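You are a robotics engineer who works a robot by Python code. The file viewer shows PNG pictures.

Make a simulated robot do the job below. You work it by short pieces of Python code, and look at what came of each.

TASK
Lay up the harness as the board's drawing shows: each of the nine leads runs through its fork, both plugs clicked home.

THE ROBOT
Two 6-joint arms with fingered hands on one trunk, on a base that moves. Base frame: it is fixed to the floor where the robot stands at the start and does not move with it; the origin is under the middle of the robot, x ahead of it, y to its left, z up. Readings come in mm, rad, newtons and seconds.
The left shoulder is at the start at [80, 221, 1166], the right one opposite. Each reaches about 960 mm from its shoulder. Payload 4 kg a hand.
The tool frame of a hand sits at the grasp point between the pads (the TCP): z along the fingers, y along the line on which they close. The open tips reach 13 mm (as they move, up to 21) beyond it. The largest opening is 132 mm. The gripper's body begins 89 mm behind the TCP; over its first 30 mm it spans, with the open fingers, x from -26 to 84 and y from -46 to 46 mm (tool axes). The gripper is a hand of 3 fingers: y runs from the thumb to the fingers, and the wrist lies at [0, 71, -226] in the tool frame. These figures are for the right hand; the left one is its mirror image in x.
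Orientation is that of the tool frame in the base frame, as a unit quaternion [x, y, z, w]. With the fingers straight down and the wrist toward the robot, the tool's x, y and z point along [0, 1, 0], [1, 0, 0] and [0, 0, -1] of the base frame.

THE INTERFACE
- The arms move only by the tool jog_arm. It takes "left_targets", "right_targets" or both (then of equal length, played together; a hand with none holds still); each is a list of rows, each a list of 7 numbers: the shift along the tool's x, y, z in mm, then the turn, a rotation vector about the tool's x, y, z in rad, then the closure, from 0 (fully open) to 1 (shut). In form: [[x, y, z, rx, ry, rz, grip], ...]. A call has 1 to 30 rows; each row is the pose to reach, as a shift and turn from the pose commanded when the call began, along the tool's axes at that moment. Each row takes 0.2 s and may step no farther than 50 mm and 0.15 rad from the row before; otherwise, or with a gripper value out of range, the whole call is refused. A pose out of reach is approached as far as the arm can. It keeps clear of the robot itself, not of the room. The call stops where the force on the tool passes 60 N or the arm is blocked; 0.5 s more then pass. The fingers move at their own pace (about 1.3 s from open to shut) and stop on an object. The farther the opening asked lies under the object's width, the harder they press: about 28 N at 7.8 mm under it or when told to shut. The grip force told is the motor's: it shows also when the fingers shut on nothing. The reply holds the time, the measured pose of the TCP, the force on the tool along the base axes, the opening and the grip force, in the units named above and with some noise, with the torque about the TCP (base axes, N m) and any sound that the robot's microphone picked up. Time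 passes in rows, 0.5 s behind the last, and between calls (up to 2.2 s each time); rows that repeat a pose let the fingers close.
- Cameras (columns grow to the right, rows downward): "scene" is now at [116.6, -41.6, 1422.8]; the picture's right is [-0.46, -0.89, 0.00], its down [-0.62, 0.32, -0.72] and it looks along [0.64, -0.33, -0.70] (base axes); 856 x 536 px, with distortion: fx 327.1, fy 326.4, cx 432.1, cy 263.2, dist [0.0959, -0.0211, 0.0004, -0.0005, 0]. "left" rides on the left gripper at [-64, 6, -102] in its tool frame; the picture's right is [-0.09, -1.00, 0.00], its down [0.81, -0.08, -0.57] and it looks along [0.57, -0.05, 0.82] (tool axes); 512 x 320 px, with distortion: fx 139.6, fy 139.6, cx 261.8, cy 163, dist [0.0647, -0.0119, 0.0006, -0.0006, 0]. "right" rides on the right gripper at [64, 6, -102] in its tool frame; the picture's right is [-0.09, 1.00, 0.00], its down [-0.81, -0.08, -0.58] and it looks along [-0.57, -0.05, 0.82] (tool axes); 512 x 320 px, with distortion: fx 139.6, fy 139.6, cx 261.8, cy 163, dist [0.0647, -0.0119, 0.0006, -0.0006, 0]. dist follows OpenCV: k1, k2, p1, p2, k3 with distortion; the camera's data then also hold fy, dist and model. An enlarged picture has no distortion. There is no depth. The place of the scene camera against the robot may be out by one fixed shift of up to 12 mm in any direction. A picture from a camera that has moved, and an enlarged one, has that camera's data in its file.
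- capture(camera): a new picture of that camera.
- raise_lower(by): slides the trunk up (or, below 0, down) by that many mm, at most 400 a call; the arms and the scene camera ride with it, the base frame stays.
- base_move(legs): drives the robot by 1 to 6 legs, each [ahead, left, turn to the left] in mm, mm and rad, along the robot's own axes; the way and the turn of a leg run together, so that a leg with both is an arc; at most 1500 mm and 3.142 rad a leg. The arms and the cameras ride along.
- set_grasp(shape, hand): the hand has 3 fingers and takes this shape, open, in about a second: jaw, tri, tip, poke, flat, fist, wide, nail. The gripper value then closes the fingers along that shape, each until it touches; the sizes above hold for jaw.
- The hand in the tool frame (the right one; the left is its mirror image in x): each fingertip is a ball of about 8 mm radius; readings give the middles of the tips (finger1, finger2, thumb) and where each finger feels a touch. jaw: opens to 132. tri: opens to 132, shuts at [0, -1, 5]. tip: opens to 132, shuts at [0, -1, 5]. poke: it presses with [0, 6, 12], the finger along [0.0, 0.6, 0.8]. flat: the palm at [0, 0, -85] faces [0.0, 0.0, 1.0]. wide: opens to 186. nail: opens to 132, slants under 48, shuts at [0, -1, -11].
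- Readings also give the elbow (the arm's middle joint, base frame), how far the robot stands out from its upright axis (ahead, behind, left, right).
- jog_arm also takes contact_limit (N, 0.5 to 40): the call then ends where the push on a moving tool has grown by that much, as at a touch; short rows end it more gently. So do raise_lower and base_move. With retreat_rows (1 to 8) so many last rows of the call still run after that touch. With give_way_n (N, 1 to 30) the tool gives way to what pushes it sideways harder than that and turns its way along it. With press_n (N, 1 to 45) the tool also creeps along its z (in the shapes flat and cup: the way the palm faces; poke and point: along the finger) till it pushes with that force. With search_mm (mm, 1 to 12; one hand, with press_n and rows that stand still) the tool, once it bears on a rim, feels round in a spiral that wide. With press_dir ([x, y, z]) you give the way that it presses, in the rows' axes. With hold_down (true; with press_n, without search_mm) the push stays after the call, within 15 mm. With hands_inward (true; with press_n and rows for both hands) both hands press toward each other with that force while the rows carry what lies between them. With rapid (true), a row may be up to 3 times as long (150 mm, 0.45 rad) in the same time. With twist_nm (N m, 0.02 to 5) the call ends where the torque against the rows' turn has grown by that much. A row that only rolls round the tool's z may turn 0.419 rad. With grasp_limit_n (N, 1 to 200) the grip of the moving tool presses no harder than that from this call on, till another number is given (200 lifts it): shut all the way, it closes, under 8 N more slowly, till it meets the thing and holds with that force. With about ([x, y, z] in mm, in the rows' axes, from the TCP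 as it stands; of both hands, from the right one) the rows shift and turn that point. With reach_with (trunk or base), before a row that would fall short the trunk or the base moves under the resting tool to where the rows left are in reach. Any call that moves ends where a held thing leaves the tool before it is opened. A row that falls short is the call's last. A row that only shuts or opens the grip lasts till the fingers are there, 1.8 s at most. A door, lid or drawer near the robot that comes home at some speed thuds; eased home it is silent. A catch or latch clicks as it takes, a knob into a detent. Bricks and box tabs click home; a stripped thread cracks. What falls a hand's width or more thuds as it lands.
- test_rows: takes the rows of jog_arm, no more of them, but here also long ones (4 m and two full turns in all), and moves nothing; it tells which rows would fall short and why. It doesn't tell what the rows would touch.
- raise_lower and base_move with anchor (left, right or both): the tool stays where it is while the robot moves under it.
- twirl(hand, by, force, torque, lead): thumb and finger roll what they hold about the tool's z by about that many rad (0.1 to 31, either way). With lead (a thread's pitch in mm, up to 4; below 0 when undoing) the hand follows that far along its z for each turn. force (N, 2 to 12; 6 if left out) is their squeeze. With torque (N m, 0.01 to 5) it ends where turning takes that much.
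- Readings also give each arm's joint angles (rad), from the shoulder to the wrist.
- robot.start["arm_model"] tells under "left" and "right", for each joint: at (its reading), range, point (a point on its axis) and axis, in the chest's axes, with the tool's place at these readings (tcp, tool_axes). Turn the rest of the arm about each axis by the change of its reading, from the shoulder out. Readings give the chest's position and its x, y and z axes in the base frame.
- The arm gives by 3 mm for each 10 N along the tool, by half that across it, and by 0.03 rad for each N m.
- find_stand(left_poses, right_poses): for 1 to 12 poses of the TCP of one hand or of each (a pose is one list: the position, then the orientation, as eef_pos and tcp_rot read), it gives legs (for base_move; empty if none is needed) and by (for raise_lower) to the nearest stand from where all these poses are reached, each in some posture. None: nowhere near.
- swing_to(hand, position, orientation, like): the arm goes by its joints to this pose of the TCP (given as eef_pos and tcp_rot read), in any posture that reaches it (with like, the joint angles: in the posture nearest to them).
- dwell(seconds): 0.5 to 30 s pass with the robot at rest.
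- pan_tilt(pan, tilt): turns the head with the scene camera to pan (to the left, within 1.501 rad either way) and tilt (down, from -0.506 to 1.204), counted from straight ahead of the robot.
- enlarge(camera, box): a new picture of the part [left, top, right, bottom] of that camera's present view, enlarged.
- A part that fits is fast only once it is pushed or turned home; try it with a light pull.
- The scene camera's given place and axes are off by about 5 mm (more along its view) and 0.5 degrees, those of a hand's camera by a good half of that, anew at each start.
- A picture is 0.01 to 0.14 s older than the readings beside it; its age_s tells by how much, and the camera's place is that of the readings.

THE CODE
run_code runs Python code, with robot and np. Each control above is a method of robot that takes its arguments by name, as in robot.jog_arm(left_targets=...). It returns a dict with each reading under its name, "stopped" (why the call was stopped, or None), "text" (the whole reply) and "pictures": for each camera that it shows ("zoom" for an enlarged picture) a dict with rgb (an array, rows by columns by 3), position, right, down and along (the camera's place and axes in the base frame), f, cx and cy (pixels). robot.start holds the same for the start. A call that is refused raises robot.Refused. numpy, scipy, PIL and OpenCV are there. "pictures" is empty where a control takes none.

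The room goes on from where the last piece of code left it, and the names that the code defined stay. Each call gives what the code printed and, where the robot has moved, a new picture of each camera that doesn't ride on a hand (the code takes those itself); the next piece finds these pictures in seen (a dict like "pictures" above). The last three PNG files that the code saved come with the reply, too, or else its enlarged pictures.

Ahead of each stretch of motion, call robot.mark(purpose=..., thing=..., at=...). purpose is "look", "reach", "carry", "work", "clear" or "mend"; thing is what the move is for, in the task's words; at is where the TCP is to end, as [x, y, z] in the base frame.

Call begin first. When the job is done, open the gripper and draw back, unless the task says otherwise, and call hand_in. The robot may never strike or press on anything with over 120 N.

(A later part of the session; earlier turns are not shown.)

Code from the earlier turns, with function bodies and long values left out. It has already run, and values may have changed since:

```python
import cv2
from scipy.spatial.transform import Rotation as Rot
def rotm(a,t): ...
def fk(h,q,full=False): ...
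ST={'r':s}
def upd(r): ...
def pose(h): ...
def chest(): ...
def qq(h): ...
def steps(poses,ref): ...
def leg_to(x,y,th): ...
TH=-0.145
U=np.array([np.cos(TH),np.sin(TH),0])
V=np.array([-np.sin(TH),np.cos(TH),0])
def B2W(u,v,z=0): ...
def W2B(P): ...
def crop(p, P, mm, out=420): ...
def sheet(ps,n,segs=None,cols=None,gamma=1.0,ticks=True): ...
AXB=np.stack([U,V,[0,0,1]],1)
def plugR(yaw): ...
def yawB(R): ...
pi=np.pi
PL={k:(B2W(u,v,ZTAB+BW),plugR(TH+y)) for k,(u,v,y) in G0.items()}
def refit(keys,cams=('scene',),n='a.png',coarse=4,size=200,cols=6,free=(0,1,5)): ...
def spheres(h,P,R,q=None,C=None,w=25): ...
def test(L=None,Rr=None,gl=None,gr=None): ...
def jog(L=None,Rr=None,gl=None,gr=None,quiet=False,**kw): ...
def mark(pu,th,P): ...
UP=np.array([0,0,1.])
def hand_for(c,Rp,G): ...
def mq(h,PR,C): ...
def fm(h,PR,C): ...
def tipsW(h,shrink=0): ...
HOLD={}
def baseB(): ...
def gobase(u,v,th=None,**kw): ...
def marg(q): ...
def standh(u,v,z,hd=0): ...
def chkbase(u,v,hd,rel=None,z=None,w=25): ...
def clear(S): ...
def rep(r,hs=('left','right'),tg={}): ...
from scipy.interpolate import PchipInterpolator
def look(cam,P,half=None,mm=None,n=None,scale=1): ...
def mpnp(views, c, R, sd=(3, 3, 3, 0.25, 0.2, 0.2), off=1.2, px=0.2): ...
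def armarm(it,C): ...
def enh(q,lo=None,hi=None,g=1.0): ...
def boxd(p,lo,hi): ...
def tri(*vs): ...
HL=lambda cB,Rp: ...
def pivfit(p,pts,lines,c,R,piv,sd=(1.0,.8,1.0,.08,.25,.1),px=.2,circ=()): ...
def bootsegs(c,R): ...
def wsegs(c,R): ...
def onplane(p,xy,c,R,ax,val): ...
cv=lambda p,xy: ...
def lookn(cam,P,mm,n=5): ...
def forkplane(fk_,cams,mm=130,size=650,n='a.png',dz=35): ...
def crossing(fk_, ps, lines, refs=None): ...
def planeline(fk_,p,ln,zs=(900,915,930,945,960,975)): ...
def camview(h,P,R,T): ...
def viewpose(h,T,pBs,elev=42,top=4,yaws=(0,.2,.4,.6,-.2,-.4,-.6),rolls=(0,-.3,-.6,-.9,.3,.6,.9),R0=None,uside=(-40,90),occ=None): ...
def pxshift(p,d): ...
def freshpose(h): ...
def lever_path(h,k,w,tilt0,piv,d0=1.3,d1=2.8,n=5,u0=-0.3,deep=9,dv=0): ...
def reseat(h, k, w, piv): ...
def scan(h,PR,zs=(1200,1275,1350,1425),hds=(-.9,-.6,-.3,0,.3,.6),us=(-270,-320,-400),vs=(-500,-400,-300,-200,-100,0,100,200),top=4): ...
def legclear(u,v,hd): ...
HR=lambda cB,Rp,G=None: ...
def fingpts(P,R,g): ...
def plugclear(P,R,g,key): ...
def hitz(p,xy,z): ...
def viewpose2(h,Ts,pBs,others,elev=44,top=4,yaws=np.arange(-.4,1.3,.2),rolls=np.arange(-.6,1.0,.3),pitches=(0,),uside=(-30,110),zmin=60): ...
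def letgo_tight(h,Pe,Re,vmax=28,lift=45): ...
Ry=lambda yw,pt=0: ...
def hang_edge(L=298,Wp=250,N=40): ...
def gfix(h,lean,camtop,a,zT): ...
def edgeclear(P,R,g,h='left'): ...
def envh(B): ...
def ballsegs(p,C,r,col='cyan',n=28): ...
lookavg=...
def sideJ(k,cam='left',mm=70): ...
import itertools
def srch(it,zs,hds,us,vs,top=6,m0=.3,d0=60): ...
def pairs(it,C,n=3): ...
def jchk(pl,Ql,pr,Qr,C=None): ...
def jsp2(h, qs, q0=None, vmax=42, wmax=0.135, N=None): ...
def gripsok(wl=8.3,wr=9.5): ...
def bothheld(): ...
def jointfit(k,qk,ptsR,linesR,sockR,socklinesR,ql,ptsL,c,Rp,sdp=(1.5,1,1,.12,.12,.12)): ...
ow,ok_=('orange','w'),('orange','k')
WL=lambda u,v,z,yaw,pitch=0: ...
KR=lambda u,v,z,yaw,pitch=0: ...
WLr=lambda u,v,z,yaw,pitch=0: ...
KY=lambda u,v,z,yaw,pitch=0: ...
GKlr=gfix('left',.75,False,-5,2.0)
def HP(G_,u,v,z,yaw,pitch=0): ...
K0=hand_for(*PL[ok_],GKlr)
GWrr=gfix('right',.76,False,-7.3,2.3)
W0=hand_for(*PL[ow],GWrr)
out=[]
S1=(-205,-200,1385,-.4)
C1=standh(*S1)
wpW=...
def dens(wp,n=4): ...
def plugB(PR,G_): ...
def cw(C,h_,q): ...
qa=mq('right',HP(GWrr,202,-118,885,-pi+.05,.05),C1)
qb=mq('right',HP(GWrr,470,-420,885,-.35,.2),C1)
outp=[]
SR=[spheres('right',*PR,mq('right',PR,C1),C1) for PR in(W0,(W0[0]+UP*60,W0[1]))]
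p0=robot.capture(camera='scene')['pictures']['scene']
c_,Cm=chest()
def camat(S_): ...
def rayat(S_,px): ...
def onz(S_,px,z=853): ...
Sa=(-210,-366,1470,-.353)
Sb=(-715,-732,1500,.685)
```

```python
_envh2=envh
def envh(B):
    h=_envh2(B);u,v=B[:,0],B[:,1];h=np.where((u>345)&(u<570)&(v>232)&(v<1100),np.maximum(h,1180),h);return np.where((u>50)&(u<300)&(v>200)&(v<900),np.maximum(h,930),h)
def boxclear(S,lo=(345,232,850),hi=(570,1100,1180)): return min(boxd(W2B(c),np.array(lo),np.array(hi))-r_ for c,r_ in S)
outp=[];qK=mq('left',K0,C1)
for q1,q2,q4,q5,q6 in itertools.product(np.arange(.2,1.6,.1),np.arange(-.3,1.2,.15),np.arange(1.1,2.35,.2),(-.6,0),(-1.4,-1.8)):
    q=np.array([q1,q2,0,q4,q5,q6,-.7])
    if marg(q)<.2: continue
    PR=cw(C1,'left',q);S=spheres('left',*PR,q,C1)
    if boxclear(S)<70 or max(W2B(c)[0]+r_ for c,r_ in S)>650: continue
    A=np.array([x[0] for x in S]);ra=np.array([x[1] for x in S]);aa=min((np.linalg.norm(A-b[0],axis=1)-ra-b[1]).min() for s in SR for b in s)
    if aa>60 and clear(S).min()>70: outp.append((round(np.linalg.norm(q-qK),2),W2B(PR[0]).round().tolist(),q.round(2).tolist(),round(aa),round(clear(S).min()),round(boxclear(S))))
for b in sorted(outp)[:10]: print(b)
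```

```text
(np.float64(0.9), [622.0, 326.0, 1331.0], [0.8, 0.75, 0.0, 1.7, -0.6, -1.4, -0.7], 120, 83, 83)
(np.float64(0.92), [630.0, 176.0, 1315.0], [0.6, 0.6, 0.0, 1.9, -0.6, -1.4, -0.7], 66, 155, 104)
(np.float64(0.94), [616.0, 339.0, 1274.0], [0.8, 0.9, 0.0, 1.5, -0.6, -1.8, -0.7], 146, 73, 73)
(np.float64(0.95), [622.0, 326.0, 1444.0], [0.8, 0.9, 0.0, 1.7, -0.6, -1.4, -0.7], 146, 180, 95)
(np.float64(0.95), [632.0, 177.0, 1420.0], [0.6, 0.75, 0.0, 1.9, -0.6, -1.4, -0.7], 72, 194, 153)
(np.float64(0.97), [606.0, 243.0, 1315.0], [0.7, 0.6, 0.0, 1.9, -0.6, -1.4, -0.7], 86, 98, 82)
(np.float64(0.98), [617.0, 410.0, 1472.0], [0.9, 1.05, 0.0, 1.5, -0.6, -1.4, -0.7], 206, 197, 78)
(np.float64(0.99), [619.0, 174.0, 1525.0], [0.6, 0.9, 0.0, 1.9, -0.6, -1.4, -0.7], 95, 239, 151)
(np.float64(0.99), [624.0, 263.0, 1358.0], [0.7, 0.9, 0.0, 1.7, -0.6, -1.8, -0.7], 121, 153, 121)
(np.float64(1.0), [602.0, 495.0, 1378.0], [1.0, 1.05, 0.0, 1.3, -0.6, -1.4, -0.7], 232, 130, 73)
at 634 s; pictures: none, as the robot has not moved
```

```python
outp=[]
for q1,q2,q4,q5,q6 in itertools.product(np.arange(.4,1.7,.1),np.arange(-.2,1.0,.15),np.arange(1.5,2.4,.15),(-.6,-.2,.3),(-1.4,-1.8)):
    q=np.array([q1,q2,0,q4,q5,q6,-.7])
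    if marg(q)<.18: continue
    PR=cw(C1,'left',q);S=spheres('left',*PR,q,C1)
    if boxclear(S)<60 or max(W2B(c)[0]+r_ for c,r_ in S)>580: continue
    A=np.array([x[0] for x in S]);ra=np.array([x[1] for x in S]);aa=min((np.linalg.norm(A-b[0],axis=1)-ra-b[1]).min() for s in SR for b in s)
    if aa>55 and clear(S).min()>70: outp.append((round(np.linalg.norm(q-qK),2),W2B(PR[0]).round().tolist(),q.round(2).tolist(),round(aa),round(clear(S).min()),round(boxclear(S))))
for b in sorted(outp)[:10]: print(b)
print([b for b in sorted(outp) if b[1][2]<1150][:4])
```

```text
(np.float64(1.06), [518.0, 109.0, 1035.0], [0.5, 0.25, 0.0, 1.95, -0.6, -1.8, -0.7], 62, 102, 96)
(np.float64(1.1), [519.0, 438.0, 1340.0], [1.0, 0.7, 0.0, 1.8, -0.6, -1.4, -0.7], 164, 86, 67)
(np.float64(1.1), [561.0, 99.0, 1178.0], [0.5, 0.25, 0.0, 2.1, -0.6, -1.4, -0.7], 77, 102, 96)
(np.float64(1.12), [556.0, 298.0, 1510.0], [0.8, 0.85, 0.0, 1.95, -0.6, -1.4, -0.7], 136, 205, 109)
(np.float64(1.13), [498.0, 516.0, 1383.0], [1.1, 0.85, 0.0, 1.65, -0.6, -1.4, -0.7], 214, 130, 68)
(np.float64(1.14), [518.0, 438.0, 1449.0], [1.0, 0.85, 0.0, 1.8, -0.6, -1.4, -0.7], 188, 181, 75)
(np.float64(1.14), [530.0, 362.0, 1406.0], [0.9, 0.7, 0.0, 1.95, -0.6, -1.4, -0.7], 139, 138, 95)
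(np.float64(1.14), [534.0, 71.0, 1003.0], [0.6, 0.1, 0.0, 1.95, -0.2, -1.4, -0.7], 73, 74, 109)
(np.float64(1.14), [535.0, 18.0, 1024.0], [0.5, 0.25, 0.0, 1.95, -0.2, -1.8, -0.7], 62, 102, 153)
(np.float64(1.14), [556.0, 227.0, 1369.0], [0.7, 0.55, 0.0, 2.1, -0.6, -1.4, -0.7], 88, 124, 122)
[(np.float64(1.06), [518.0, 109.0, 1035.0], [0.5, 0.25, 0.0, 1.95, -0.6, -1.8, -0.7], 62, 102, 96), (np.float64(1.14), [534.0, 71.0, 1003.0], [0.6, 0.1, 0.0, 1.95, -0.2, -1.4, -0.7], 73, 74, 109), (np.float64(1.14), [535.0, 18.0, 1024.0], [0.5, 0.25, 0.0, 1.95, -0.2, -1.8, -0.7], 62, 102, 153), (np.float64(1.15), [523.0, 95.0, 1088.0], [0.5, 0.1, 0.0, 2.1, -0.6, -1.4, -0.7], 71, 86, 100)]
at 634 s; pictures: none, as the robot has not moved
```

```python
qLp=np.array([.54,.2,0,2.02,-.45,-1.55,-.7]);Rhov=(W0[0]+UP*50,W0[1]);qRp=mq('right',Rhov,C1);print(qRp,W2B(cw(C1,'left',qLp)[0]),armarm([('left',cw(C1,'left',qLp)),('right',Rhov)],C1))
print(freshpose('right'));P,R=pose('right');P0=P-UP*2.0-U*.8;Cn=chest();q0=mq('right',(P0,R),Cn)
q1=mq('right',(P-R[:,2]*26+UP*4,R),Cn);q2=mq('right',(P-U*70+UP*120+V*25,R),Cn)
pl,Ql=jsp2('left',[np.array([-.05,-.45,0,2.3,-.35,-.85,1.1]),qLp]);print(len(pl),steps(pl,pose('left')),[W2B(p[0]).round().tolist() for p in pl[::3]])
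pr,Qr=jsp2('right',[q1,q2,qRp],q0=q0,vmax=26,wmax=.11,N=max(len(pl)-2,26));pr=[(P0,R)]*2+pr;Qr=np.vstack([q0,q0,Qr]);print(len(pr),steps(pr,(P0,R)),[W2B(p[0]).round().tolist() for p in pr[::3]])
jchk(pl,Ql,pr,Qr);print(min(marg(q) for q in Ql),min(marg(q) for q in Qr),max(Rot.from_matrix(pose('left')[1].T@p[1]).magnitude() for p in pl),max(Rot.from_matrix(R.T@p[1]).magnitude() for p in pr))
rel={'left':fk('left',qLp),'right':fk('right',qRp)};chkbase(S1[0],S1[1],S1[3],rel)
```

```text
[-0.87  0.75  0.    0.83  0.68 -1.68  2.71] [ 543.     96.24 1072.32] 80.80707573234923
[-1.  -0.5  1.6]
22 (np.float64(36.00815643846172), 0.12847737946481314) [[126.0, -687.0, 1050.0], [193.0, -723.0, 1113.0], [261.0, -745.0, 1175.0], [325.0, -754.0, 1230.0], [387.0, -753.0, 1258.0], [449.0, -739.0, 1261.0], [506.0, -704.0, 1250.0], [539.0, -665.0, 1240.0]]
28 (np.float64(25.460953496831237), 0.10769139865186042) [[43.0, -988.0, 907.0], [26.0, -986.0, 930.0], [-5.0, -976.0, 999.0], [-32.0, -953.0, 1018.0], [-17.0, -932.0, 1002.0], [21.0, -903.0, 997.0], [70.0, -855.0, 1008.0], [109.0, -794.0, 1032.0], [134.0, -729.0, 1062.0], [143.0, -680.0, 1086.0]]
arm-arm 82@27 left clear 146@0 right clear 20@0
0.08605552814770048 0.16333777535313423 2.2258727168975763 1.6244200124726822
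base way {'left': (145, 2, 0.46, [543.0, 96.0, 1238.0]), 'right': (128, 5, 0.29, [203.0, -107.0, 1083.0])}
at 634 s; pictures: none, as the robot has not moved
```

```python
q3=(q2+qRp)/2;P3,R3=cw(Cn,'right',q3);q3=mq('right',(P3+UP*(1075-W2B(P3)[2])-U*10,R3),Cn);q2=mq('right',(P-U*55+UP*125+V*25,R),Cn)
pr,Qr=jsp2('right',[q1,q2,q3,qRp],q0=q0,vmax=26,wmax=.11,N=26);pr=[(P0,R)]*2+pr;Qr=np.vstack([q0,q0,Qr]);print(steps(pr,(P0,R)),[W2B(p[0]).round().tolist() for p in pr[::3]])
pl,Ql=jsp2('left',[np.array([-.1,-.38,0,2.25,-.35,-.85,1.1]),qLp],N=25);jchk(pl,Ql,pr,Qr);print(min(marg(q) for q in Ql),min(marg(q) for q in Qr))
gr_=[.88,.84]+[.835]*(len(pr)-2)
if min(W2B(p[0])[2] for p in pr[11:])>1040 and min(marg(q) for q in Qr)>.08 and test(pl,pr,.835,gr_):
    mark('clear','grey lead; hands toward the orange lead',pr[-1][0]);HOLD.pop('right',None);r=jog(pl,pr,.835,gr_);print(qq('left'),qq('right'))
    sheet([crop(look('scene',B2W(150,-900,900),mm=460),B2W(150,-900,900),380,1000)],'c.png')
```

```text
(np.float64(24.37269255246875), 0.10303263521536805) [[43.0, -988.0, 907.0], [26.0, -987.0, 929.0], [7.0, -979.0, 999.0], [-16.0, -953.0, 1027.0], [-4.0, -927.0, 1025.0], [29.0, -901.0, 1047.0], [78.0, -862.0, 1082.0], [118.0, -802.0, 1088.0], [138.0, -732.0, 1085.0], [143.0, -680.0, 1086.0]]
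arm-arm 82@27 left clear 141@1 right clear 20@0
0.1496213287805394 0.18518862380059992
at 634 s; pictures: none, as the robot has not moved
```

```python
if test(pl,pr,.835,gr_):
    mark('clear','grey lead; hands toward the orange lead',pr[-1][0]);HOLD.pop('right',None);r=jog(pl,pr,.835,gr_);print(qq('left'),qq('right'))
    sheet([crop(look('scene',B2W(150,-900,900),mm=460),B2W(150,-900,900),380,1000)],'c.png')
    ARCH2={k:look('scene',B2W(*p),mm=330) for k,p in dict(B=(140,-770,920),C=(150,-950,920)).items()}
```

```text
test: every row is in reach
t 641.0 stopped  []
  left [ 538.6 -662.9 1238.2] F(uvz) [ 0.  -0.2 -0.6] w 22.5 g 0.1 miss [ 0.1  1.6 -1.7] 0.004
  right [ 142.4 -678.8 1087.8] F(uvz) [-0.  -0.4  0. ] w 22.7 g 0.0 miss [-0.6  1.4  2. ] 0.008
[ 0.55  0.19  0.    2.04 -0.44 -1.55 -0.71] [-0.88  0.72  0.    0.91  0.68 -1.7   2.73]
at 641 s; pictures: scene, c.png
```

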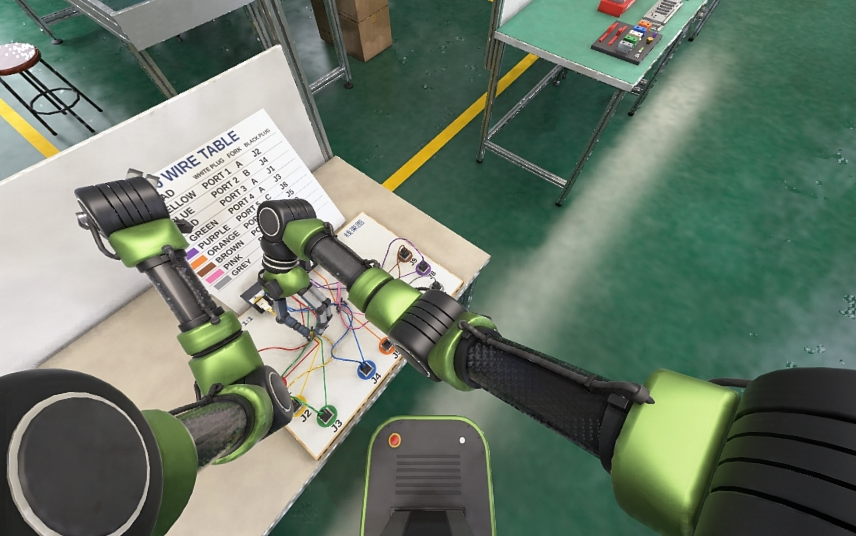

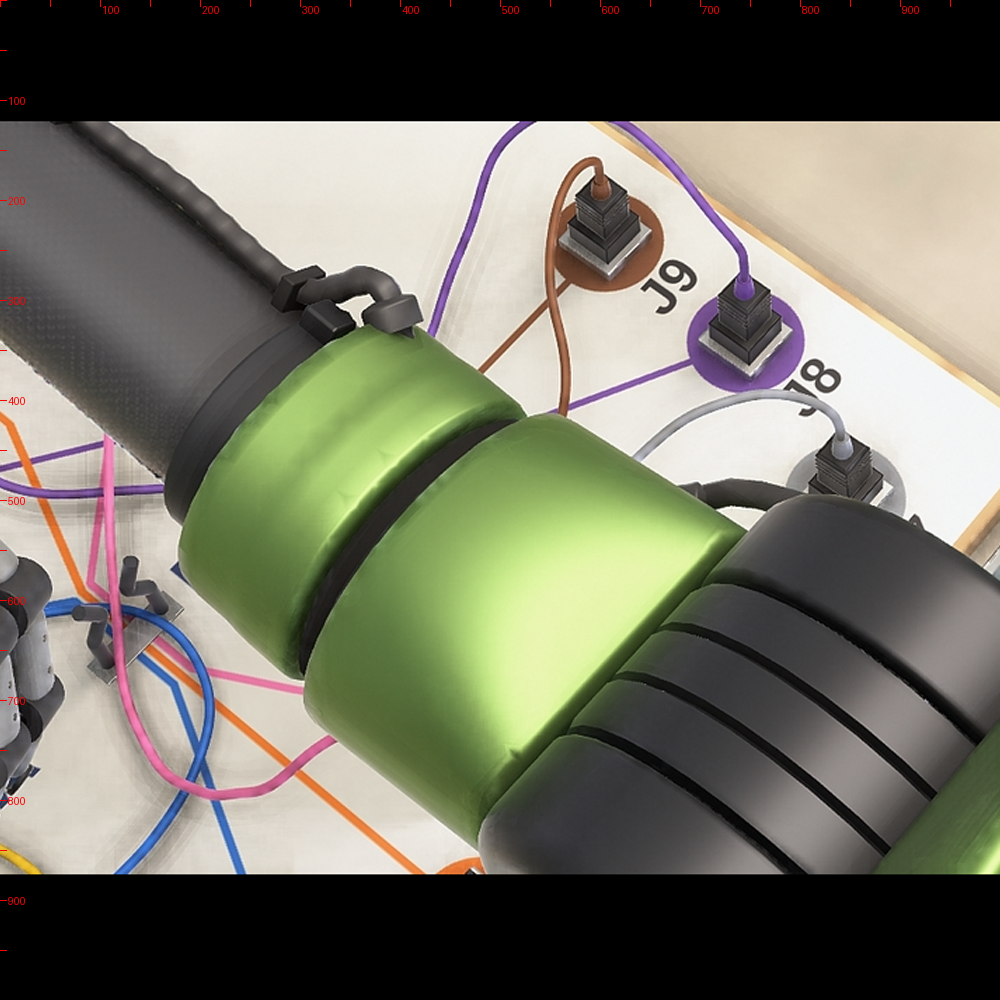

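```python
def legway(u,v,hd):
    b=baseB();h0=ST['r']['robot x, y, heading'][2];T=B2W(u,v);a,l,wv=leg_to(T[0],T[1],TH+hd);o=[]
    for t in np.linspace(0,1,13):
        w_=wv*t;Vm=np.array([[np.sin(w_),-(1-np.cos(w_))],[1-np.cos(w_),np.sin(w_)]])/wv;p=W2B(B2W(b[0],b[1])+rotm([0,0,1],h0)@np.r_[Vm@[a,l],0]);o.append((round(p[0]),round(p[1]),legclear(p[0],p[1],h0+w_-TH)))
    print(o);return min(x[2] for x in o),max(x[0] for x in o)
lw=legway(S1[0],S1[1],S1[3])
if lw[0]>25 and lw[1]<-170 and chkbase(S1[0],S1[1],S1[3]):
    mark('reach','orange lead, white plug',W0[0]);r=gobase(S1[0],S1[1],TH+S1[3])
    refit([ow],cams=('right',),size=500,n='a.png');refit([ok_],cams=('scene',),size=500,n='b.png')
```

```text
[(-258, -569, 358), (-247, -540, 340), (-237, -510, 320), (-228, -480, 298), (-220, -449, 275), (-214, -419, 251), (-209, -388, 225), (-205, -357, 198), (-202, -325, 170), (-201, -294, 140), (-201, -263, 109), (-202, -231, 77), (-205, -200, 43)]
base way {'left': (149, 2, 0.46, [540.0, 96.0, 1237.0]), 'right': (131, 5, 0.28, [200.0, -107.0, 1086.0])}
t 647.5 stopped stopped in leg 1: the robot was blocked (the scanner: something stands in t ['stops so far: 1']
  left [ 561.4  -16.6 1238.7] F(uvz) [0.1 0.3 0.1] w 22.5 g 0.1
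  right [ 207.  -194.7 1087.6] F(uvz) [-0.2  0.7 -0.3] w 22.7 g 0.0
base [-202.98 -259.16] -0.475
('orange', 'w') [ 195.97 -106.58  860.3 ] -3.117 moved [-0.8  4.4  0. ] err 0.15
('orange', 'k') [ 648.63 -114.23  860.3 ] 0.084 moved [ 3.5 -4.3  0. ] err 0.06
at 648 s; pictures: scene, a.png, b.png
```

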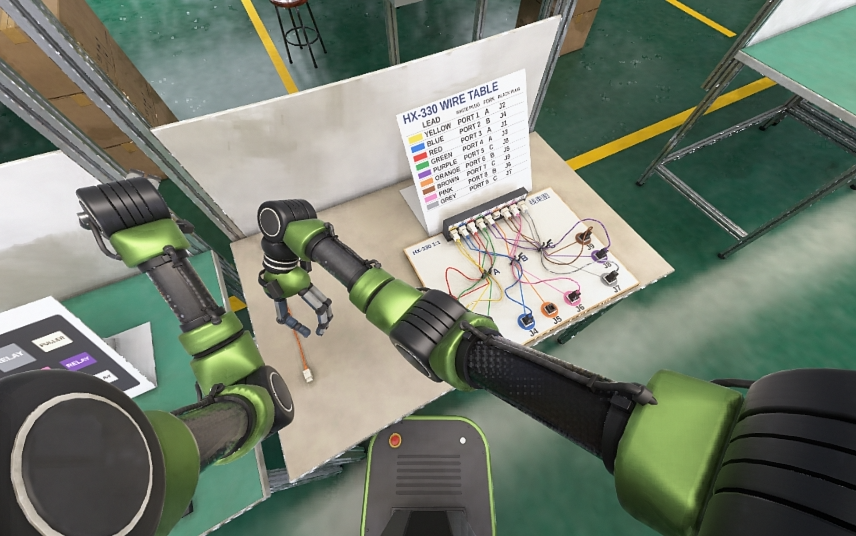

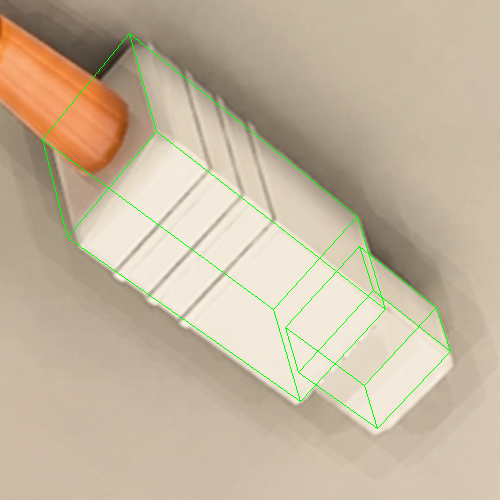

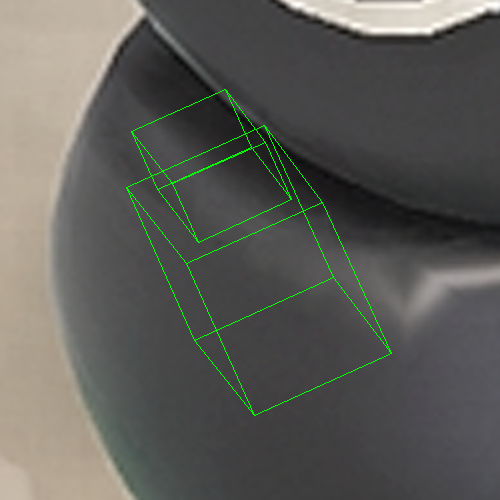

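```python
print([l for l in r['text'].split('\n') if 'stop' in l or 'heard' in l])
PL[ok_]=(B2W(645.1,-110,860.3),plugR(TH+.01));W0=hand_for(*PL[ow],GWrr);b=baseB();hd=ST['r']['robot x, y, heading'][2]-TH
for z in(1240,1270,1300,1330,1360):
    C=standh(b[0],b[1],z,hd);print(z,fm('right',W0,C),fm('right',(W0[0]+UP*30,W0[1]),C),fm('left',K0,C),fm('right',HP(GWrr,470,-420,885,-.35,.2),C))
for dh in(.15,.25):
  for z in(1330,1360,1390):
    C=standh(b[0],b[1],z,hd+dh);print(dh,z,fm('right',W0,C),fm('right',(W0[0]+UP*30,W0[1]),C),fm('left',K0,C),legclear(b[0],b[1],hd+dh))
print(legclear(b[0],b[1],hd))
```

```text
['stops so far: 1', "stopped in leg 1: the robot was blocked (the scanner: something stands in the base's way); the commanded pose is now the measured one"]
1240 0.18 [-1.0, 1.0, 0.7, 0.7, -1.7, 2.8] 0.13 [-1.0, 1.0, 0.8, 0.7, -1.8, 2.9] 0.35 [0.4, 0.5, 1.5, -0.6, -1.7, -1.0] 0.02 [-0.7, 0.8, 1.1, -0.6, -2.0, -0.7]
1270 0.24 [-1.0, 1.0, 0.6, 0.7, -1.6, 2.8] 0.18 [-1.0, 1.0, 0.7, 0.7, -1.7, 2.8] 0.41 [0.4, 0.5, 1.5, -0.6, -1.6, -1.0] 0.08 [-0.7, 0.8, 1.0, -0.6, -1.9, -0.6]
1300 0.17 [-1.0, 1.0, 0.5, 0.7, -1.5, 2.7] 0.24 [-1.0, 1.0, 0.6, 0.7, -1.6, 2.8] 0.47 [0.4, 0.5, 1.4, -0.6, -1.5, -0.9] 0.14 [-0.7, 0.8, 1.0, -0.6, -1.9, -0.6]
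1330 -9.00 0.17 [-1.0, 1.0, 0.5, 0.7, -1.5, 2.7] 0.54 [0.4, 0.5, 1.4, -0.6, -1.5, -0.9] 0.21 [-0.7, 0.8, 0.9, -0.6, -1.8, -0.5]
1360 -9.00 -9.00 0.61 [0.4, 0.4, 1.3, -0.6, -1.4, -0.8] 0.28 [-0.7, 0.8, 0.8, -0.6, -1.7, -0.5]
0.15 1330 0.25 [-0.9, 0.8, 0.7, 0.7, -1.6, 2.7] 0.19 [-0.9, 0.8, 0.8, 0.7, -1.7, 2.8] 0.56 [0.2, 0.5, 1.2, -0.6, -1.4, -0.8] 87
0.15 1360 0.23 [-0.9, 0.9, 0.5, 0.7, -1.5, 2.7] 0.25 [-0.9, 0.8, 0.7, 0.7, -1.6, 2.7] 0.63 [0.2, 0.5, 1.1, -0.6, -1.4, -0.8] 87
0.15 1390 -9.00 0.23 [-0.9, 0.9, 0.5, 0.7, -1.5, 2.7] 0.71 [0.2, 0.5, 1.0, -0.6, -1.3, -0.7] 87
0.25 1330 0.19 [-0.8, 0.7, 0.9, 0.7, -1.6, 2.8] 0.13 [-0.8, 0.7, 1.0, 0.7, -1.7, 2.9] 0.59 [0.1, 0.6, 1.1, -0.6, -1.4, -0.8] 70
0.25 1360 0.25 [-0.8, 0.7, 0.8, 0.7, -1.6, 2.8] 0.19 [-0.8, 0.7, 0.9, 0.7, -1.6, 2.8] 0.66 [0.1, 0.6, 1.0, -0.6, -1.3, -0.7] 70
0.25 1390 0.31 [-0.8, 0.8, 0.6, 0.7, -1.5, 2.7] 0.25 [-0.8, 0.7, 0.8, 0.7, -1.6, 2.8] 0.62 [0.1, 0.6, 0.9, -0.6, -1.3, -0.7] 70
106
at 648 s; pictures: none, as the robot has not moved
```

```python
S1=(b[0],b[1],1290,hd);C1=(chest()[0]-UP*(chest()[0][2]-1290),chest()[1]);qK=mq('left',K0,C1)
SR=[spheres('right',*PR,mq('right',PR,C1),C1) for PR in(W0,(W0[0]+UP*50,W0[1]))];print([clear(s).round().tolist() for s in SR[:1]])
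outp=[];qn=qq('left')
for q1,q2,q4,q5,q6 in itertools.product(np.arange(.5,1.3,.07),np.arange(0,.8,.1),np.arange(1.7,2.4,.1),(-.6,-.3,0),(-1.2,-1.5,-1.8)):
    q=np.array([q1,q2,0,q4,q5,q6,-.8])
    if marg(q)<.18: continue
    PR=cw(C1,'left',q);S=spheres('left',*PR,q,C1)
    if max(W2B(c)[0]+r_ for c,r_ in S)>600 or boxclear(S)<60: continue
    A=np.array([x[0] for x in S]);ra=np.array([x[1] for x in S]);aa=min((np.linalg.norm(A-b_[0],axis=1)-ra-b_[1]).min() for s in SR for b_ in s)
    if aa>55 and clear(S).min()>55: outp.append((round(np.linalg.norm(q-qn)+.3*np.linalg.norm(q-qK),2),W2B(PR[0]).round().tolist(),q.round(2).tolist(),round(aa),round(clear(S).min()),round(boxclear(S))))
for x in sorted(outp)[:6]: print(x)
out=[]
for u,v,z,yw,pt in itertools.product(range(380,560,40),range(-440,-360,35),(880,),np.arange(-.6,.3,.2),(0,.2)):
    Wm=HP(GWrr,u,v,z,yw,pt);m=marg(mq('right',Wm,C1))
    if m<.15: continue
    aa=min(armarm([('left',HP(GKlr,638,-122,860,y_)),('right',Wm)],C1) for y_ in(0.2,.7))
    cl=clear(spheres('right',*Wm,mq('right',Wm,C1),C1,w=14))
    out.append((round(min(m/.25,aa/55,cl[2:].min()/22),2),u,v,round(yw,1),pt,round(np.hypot(u-645,v+110)),round(m,2),round(aa),round(cl[2:].min()),round(cl[11:].min())))
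out.sort(key=lambda a:-a[0])
for x in out[:10]: print(x)
print([fm('left',HP(GKlr,638,-122,860,y_),C1) for y_ in(0,.3,.6,.9)])
```

```text
[[-3.0, -20.0, 26.0, 1.0, 53.0, 36.0, 60.0, 104.0, 136.0, 19.0, 43.0, 181.0, 174.0, 172.0, 153.0, 1163.0, 257.0]]
(np.float64(1.02), [495.0, 251.0, 1313.0], [1.06, 0.6, 0.0, 2.2, -0.3, -1.5, -0.8], 58, 61, 67)
(np.float64(1.05), [474.0, 315.0, 1342.0], [1.06, 0.7, 0.0, 2.1, -0.6, -1.5, -0.8], 62, 68, 72)
(np.float64(1.06), [518.0, 266.0, 1339.0], [1.06, 0.7, 0.0, 2.1, -0.3, -1.5, -0.8], 62, 68, 81)
(np.float64(1.07), [423.0, 282.0, 1353.0], [1.06, 0.6, 0.0, 2.3, -0.6, -1.5, -0.8], 58, 61, 79)
(np.float64(1.07), [468.0, 232.0, 1350.0], [1.06, 0.6, 0.0, 2.3, -0.3, -1.5, -0.8], 58, 61, 97)
(np.float64(1.08), [446.0, 297.0, 1378.0], [1.06, 0.7, 0.0, 2.2, -0.6, -1.5, -0.8], 62, 68, 100)
(np.float64(1.42), 460, -440, np.float64(0.2), 0.2, 378, np.float64(0.37), 138, 31, 85)
(np.float64(1.42), 460, -405, np.float64(0.2), 0.2, 348, np.float64(0.36), 106, 31, 89)
(np.float64(1.42), 500, -440, np.float64(0.0), 0.2, 360, np.float64(0.37), 107, 31, 128)
(np.float64(1.42), 500, -440, np.float64(0.2), 0.2, 360, np.float64(0.47), 128, 31, 119)
(np.float64(1.42), 500, -405, np.float64(0.2), 0.2, 329, np.float64(0.45), 98, 31, 124)
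(np.float64(1.42), 540, -440, np.float64(0.0), 0.2, 346, np.float64(0.36), 92, 31, 185)
(np.float64(1.42), 540, -440, np.float64(0.2), 0.2, 346, np.float64(0.45), 113, 31, 170)
(np.float64(1.42), 540, -405, np.float64(0.2), 0.2, 313, np.float64(0.41), 81, 31, 177)
(1.41, 500, -405, np.float64(0.0), 0.2, 329, np.float64(0.36), 78, 31, 135)
(1.36, 460, -370, np.float64(0.2), 0.2, 319, np.float64(0.34), 75, 31, 95)
['0.44 [0.4, 0.5, 1.5, -0.6, -1.6, -0.9]', '0.27 [0.3, 0.5, 1.4, -0.7, -1.7, -0.6]', '0.11 [0.2, 0.6, 1.2, -0.7, -1.9, -0.3]', '-0.00 [0.2, 0.8, 0.9, -0.6, -2.0, 0.0]']
at 648 s; pictures: none, as the robot has not moved
```

```python
res_=[]
for z,hd_,u,v in itertools.product((1340,1370,1400,1430),np.arange(-.45,.2,.05),(-180,-200,-220),range(-380,-250,15)):
    lc=legclear(u,v,hd_)
    if lc<108: continue
    C=standh(u,v,z,hd_);m=[marg(mq('right',W0,C)),marg(mq('right',(W0[0]+UP*25,W0[1]),C))]
    if min(m)<.12: continue
    m+=[marg(mq('left',HP(GKlr,640,-118,860,y_),C)) for y_ in(0,.5)]
    res_.append((round(float(min(m)),2),u,v,z,round(float(hd_),2),np.round(m,2).tolist(),lc))
res_.sort(key=lambda a:-a[0])
for x in res_[:14]: print(x)
print(onz((b[0],b[1],1550,hd),(365,470),300),onz((b[0],b[1],1550,hd),(495,470),300),onz((b[0],b[1],1550,hd),(430,416),300),onz((b[0],b[1],1550,hd),(378,428),300),onz((b[0],b[1],1550,hd),(355,457),0))
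sheet([crop(look('scene',B2W(0,-130,300),mm=900),B2W(0,-130,300),750,900)],'a.png')
```

```text
(0.22, -200, -290, 1340, -0.3, [0.22, 0.22, 0.6, 0.33], 111)
(0.2, -180, -305, 1370, -0.25, [0.26, 0.2, 0.66, 0.38], 113)
(0.19, -180, -290, 1340, -0.35, [0.25, 0.19, 0.56, 0.27], 111)
(0.19, -200, -305, 1340, -0.25, [0.23, 0.19, 0.63, 0.36], 118)
(0.19, -180, -335, 1400, -0.1, [0.19, 0.19, 0.64, 0.24], 119)
(0.18, -200, -320, 1370, -0.15, [0.18, 0.2, 0.68, 0.31], 116)
(0.18, -180, -320, 1400, -0.15, [0.18, 0.21, 0.7, 0.35], 113)
(0.17, -180, -290, 1340, -0.4, [0.17, 0.23, 0.56, 0.26], 116)
(0.17, -180, -305, 1340, -0.35, [0.17, 0.2, 0.58, 0.28], 125)
(0.17, -180, -320, 1340, -0.3, [0.17, 0.18, 0.6, 0.31], 134)
(0.17, -200, -320, 1340, -0.2, [0.23, 0.17, 0.65, 0.39], 125)
(0.17, -180, -320, 1370, -0.2, [0.24, 0.17, 0.69, 0.41], 121)
(0.17, -200, -305, 1370, -0.2, [0.17, 0.22, 0.71, 0.4], 110)
(0.17, -200, -335, 1370, -0.1, [0.2, 0.17, 0.61, 0.17], 121)
[-30. -67. 300.] [-252. -499.  300.] [  16. -362.  300.] [  74. -160.  300.] [53.  5.  0.]
at 648 s; pictures: a.png
```

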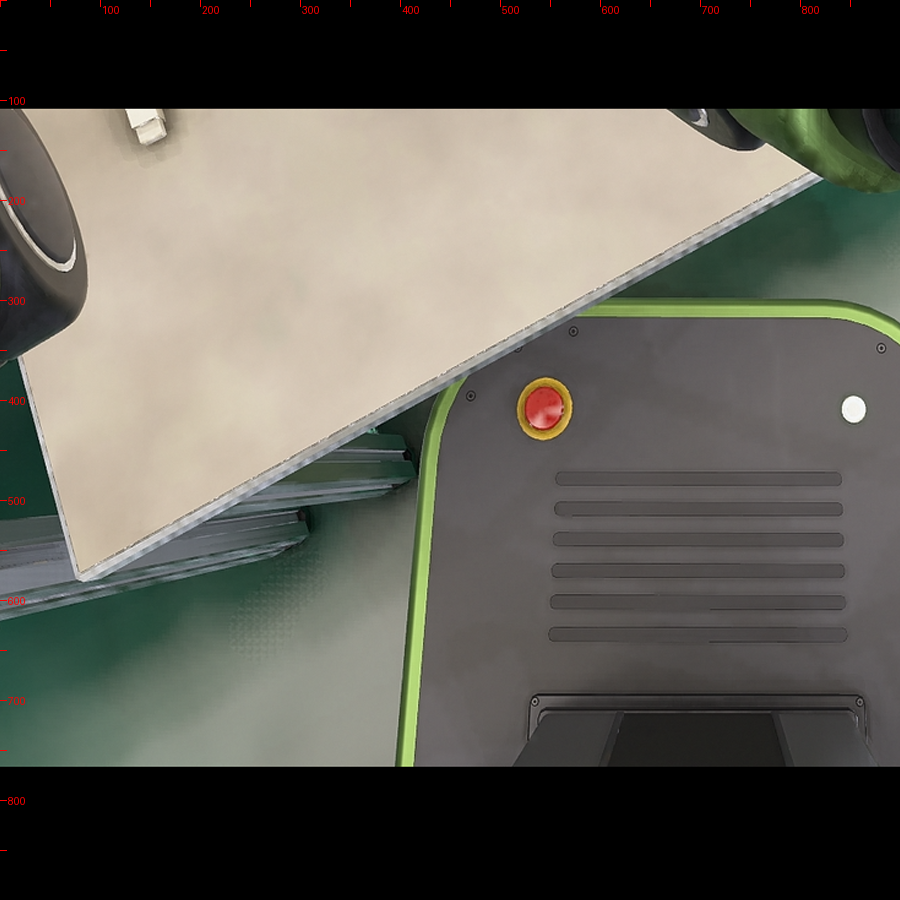

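```python
qLp=np.array([1.08,.7,0,2.15,-.35,-1.5,-.8]);Rhov=(W0[0]+UP*42,W0[1]);qRp=mq('right',Rhov,C1);PLp=cw(C1,'left',qLp);S=spheres('left',*PLp,qLp,C1)
print(qRp,marg(qRp),W2B(PLp[0]),boxclear(S),clear(S).min(),armarm([('left',PLp),('right',Rhov)],C1),armarm([('left',PLp),('right',W0)],C1))
pl,Ql=jsp2('left',[qLp],vmax=42);pr,Qr=jsp2('right',[qRp],N=len(pl));print(len(pl),steps(pl,pose('left')),steps(pr,pose('right')));jchk(pl,Ql,pr,Qr)
if boxclear(S)>60 and test(pl,pr,.835,.835):
    mark('reach','orange lead, white plug',W0[0]);r=jog(pl,pr,.835,.835)
    if not r['stopped']:
        refit([ow],cams=('right',),size=500,n='a.png');Pv=PL[ow]
        sheet([crop(look('scene',B2W(400,150,1000),mm=1100),B2W(400,150,1000),900,900)],'b.png')
```

```text
[-1.02  0.94  0.    0.72  0.69 -1.7   2.81] 0.19655742168850576 [ 491.01  276.59 1357.75] 90.19522539416695 68.32281847119566 69.47210874264442 84.86050711694199
14 (np.float64(40.41712132122565), 0.06202904237300857) (np.float64(10.118455064217013), 0.0076356252179542025)
arm-arm 61@9 left clear 264@0 right clear 202@0
test: every row is in reach
t 651.6 stopped  ['stops so far: 1']
  left [ 489.4  277.1 1620.3] F(uvz) [-1.1 -0.2 -0.4] w 22.5 g 0.1 miss [-1.6  0.5  2.1] 0.002
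  right [ 201.1 -102.  1171.6] F(uvz) [ 0.3 -0.5  0.9] w 22.7 g 0.0 miss [-1.2  0.2  1.4] 0.008
('orange', 'w') [ 199.87 -102.48  860.3 ] 2.866 moved [3.9 4.1 0. ] err 0.0
at 652 s; pictures: scene, a.png, b.png
```

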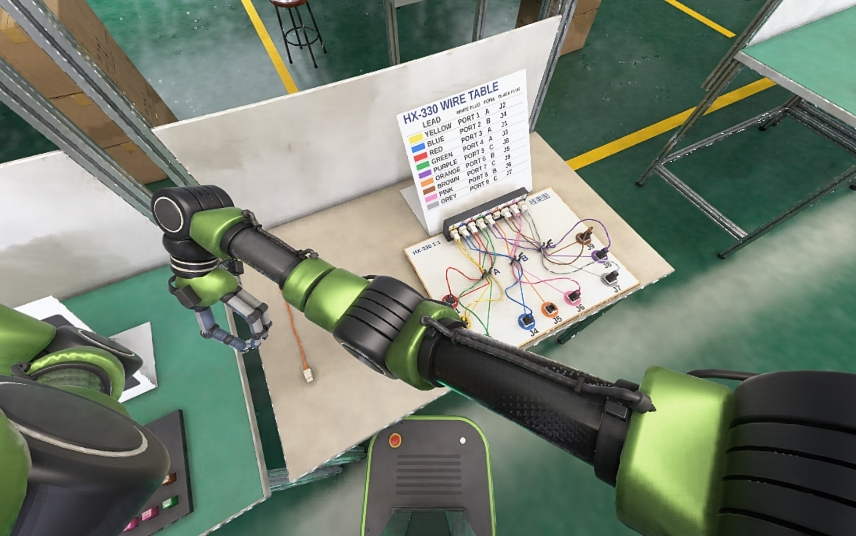

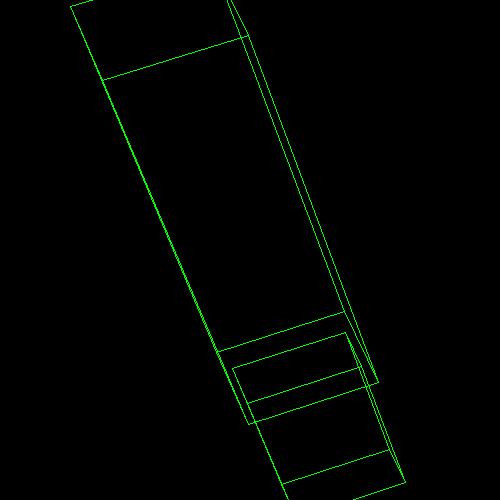

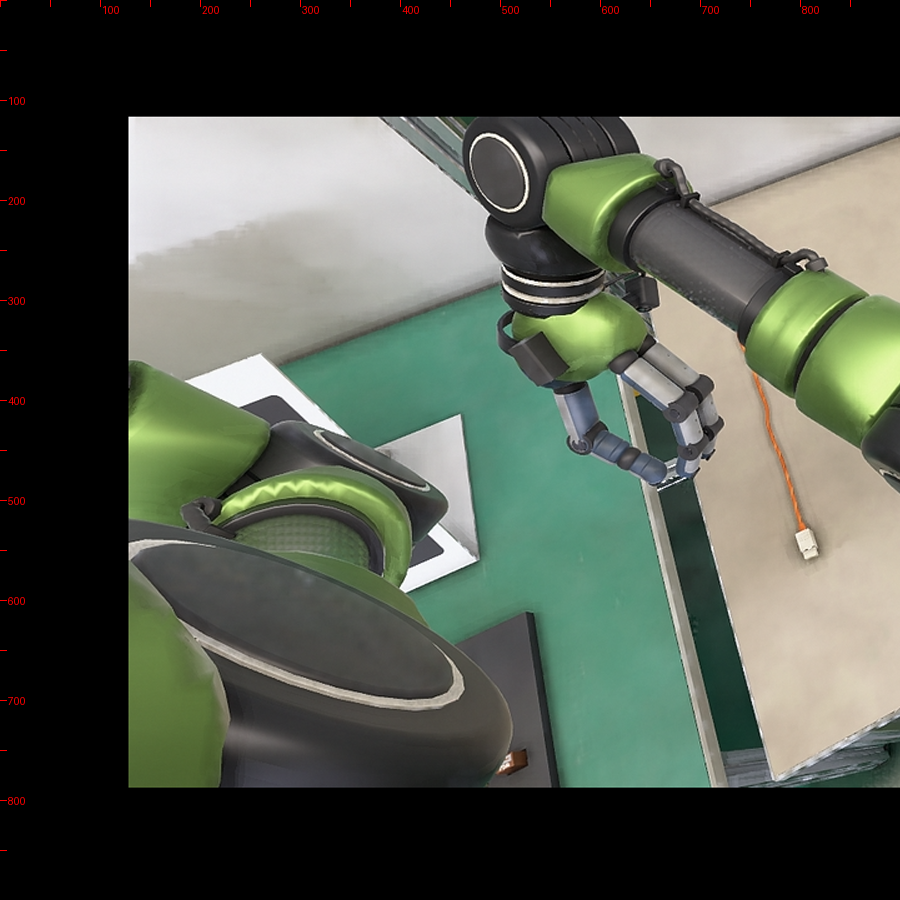

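```python
PL[ow]=(B2W(195.97,-106.58,860.3),plugR(TH-3.117))
r=upd(robot.raise_lower(by=float(1290-chest()[0][2])));rep(r);print(freshpose('right'))
c,Rp=PL[ow];zr=crop(lookavg('right',c,70,3),c,46,900);zs=crop(lookavg('scene',c,130,3),c+UP*15,110,900)
sheet([enh(zr,g=1.2)],'a.png');sheet([enh(zr,g=1.2)],'c.png',wsegs(c,Rp));sheet([enh(zs,g=1)],'b.png',wsegs(c,Rp)+sum([ballsegs(zs,t,8) for t,_ in tipsW('right')],[]));print(Rp.T@(zr['position']-c))
```

```text
t 655.5 stopped  ['stops so far: 1']
  left [ 487.7  275.4 1360.8] F(uvz) [-0.2  0.4  0. ] w 22.5 g 0.0
  right [ 201.7 -102.5  912.9] F(uvz) [0.1 0.4 0.3] w 22.7 g 0.1
[-1.5  0.1 -0.1]
[-112.39   19.39   87.44]
at 655 s; pictures: scene, a.png, c.png, b.png
```

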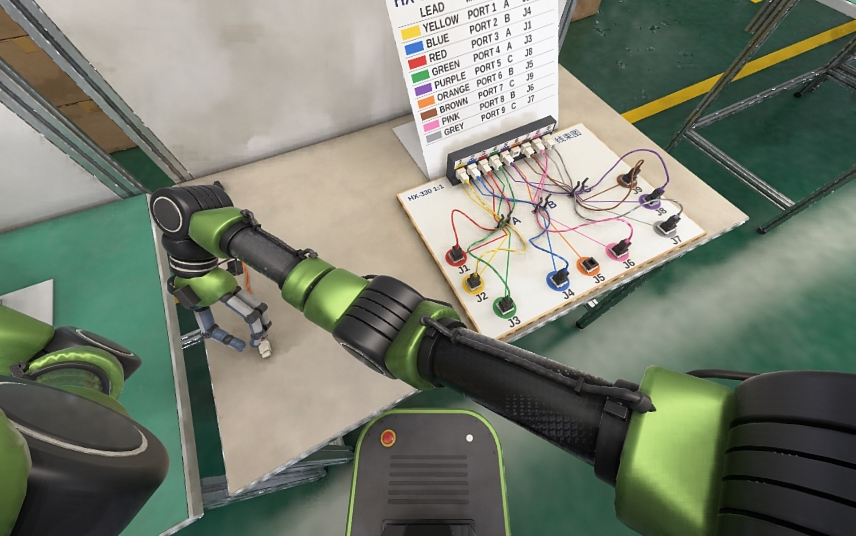

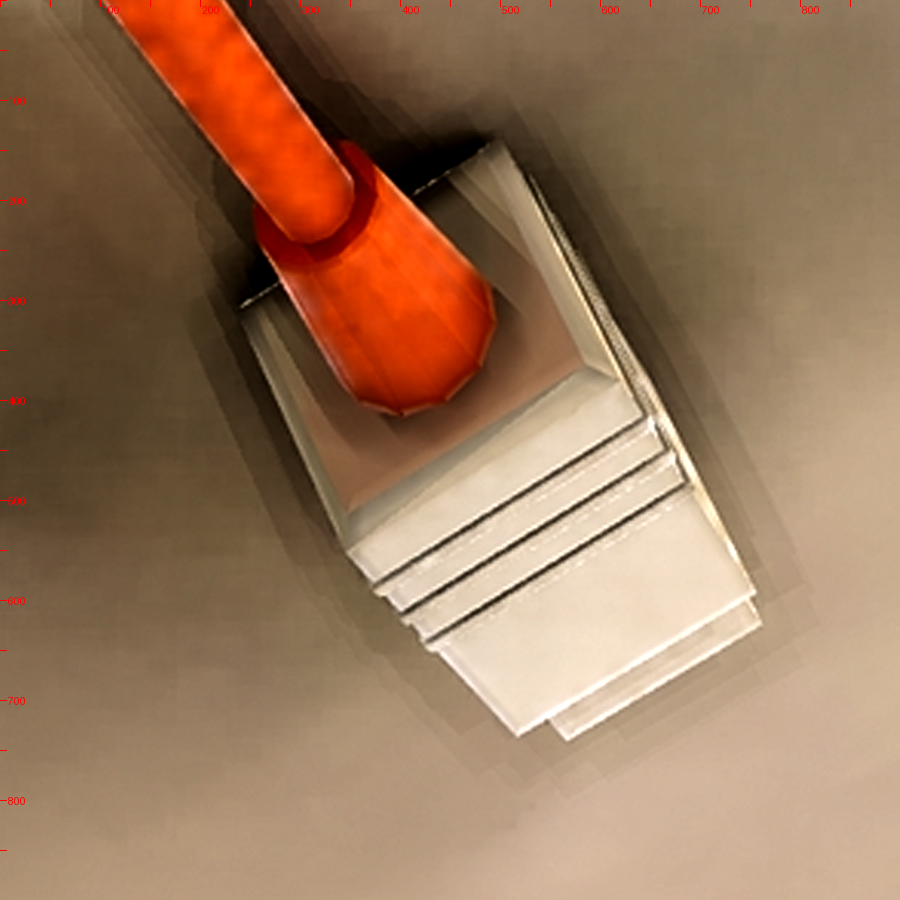

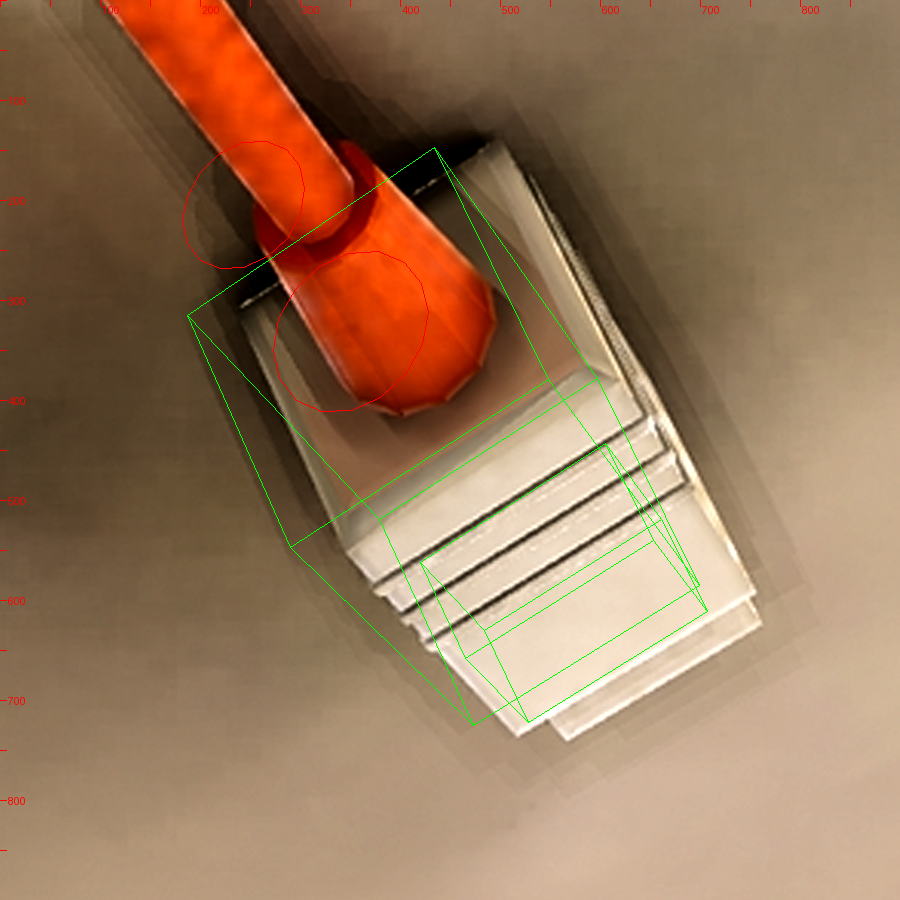

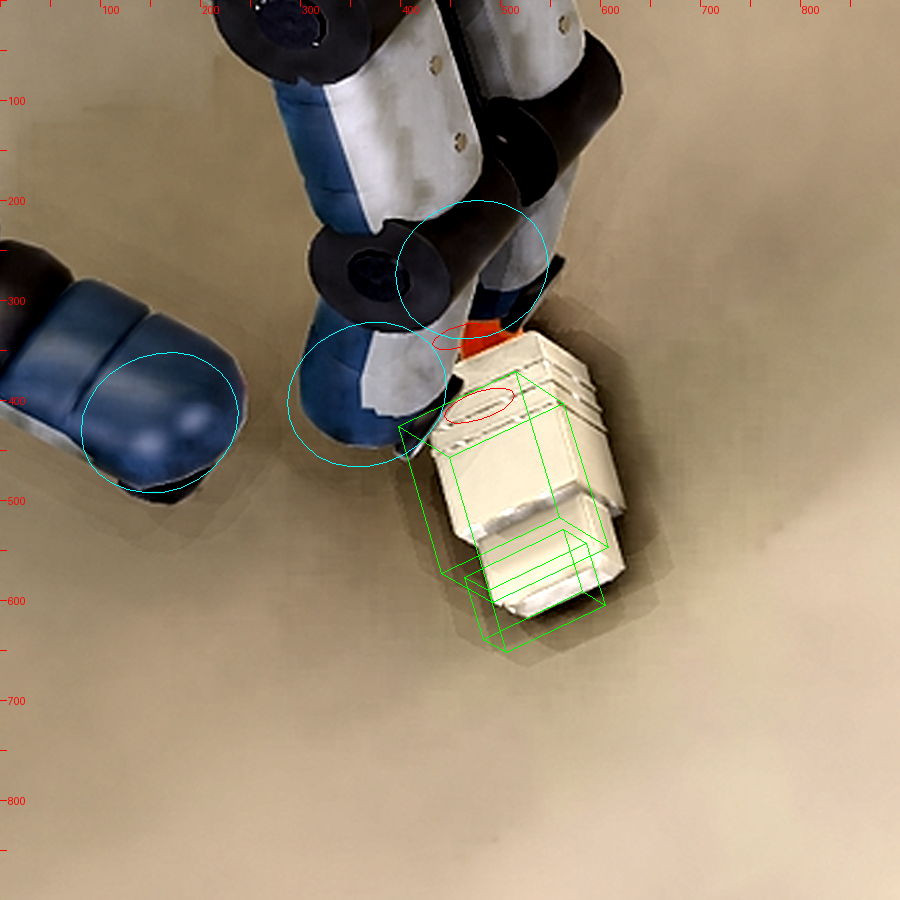

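```python
WM=[(-9.7,-7.25,-7.25),(-9.7,7.25,-7.25),(-9.7,-7.25,7.25),(-9.7,7.25,7.25),(11,-7.25,7.25),(11,7.25,7.25),(19.6,-6.35,3.4),(19.6,6.35,3.4)]
pts=list(zip(WM,[(240,307),(500,138),(346,550),(620,381),(518,737),(757,594),(568,741),(762,625)]))
c5,R5=mpnp([(zr,pts,[])],c-Rp[:,0]*1.9,Rp,sd=(1.2,3,3,.02,.02,.1));print(W2B(c5),yawB(R5))
sheet([enh(zr,g=1.2),enh(zs,g=1)],'a.png',wsegs(c5,R5))
```

```text
pnp d [-0.6  2.9  3.9] [0.004, -0.003, -0.025] off [] sd [0.6  0.11 0.45 0.01 0.01 0.01] res [-0.   0.1  0.   0.1  0.  -0.1 -0.1 -0.1  0.1  0.  -0.   0.2 -0.1 -0.1 -0.  -0.1]
[ 198.59 -109.42  864.21] -3.1415777969164527
at 655 s; pictures: a.png
```

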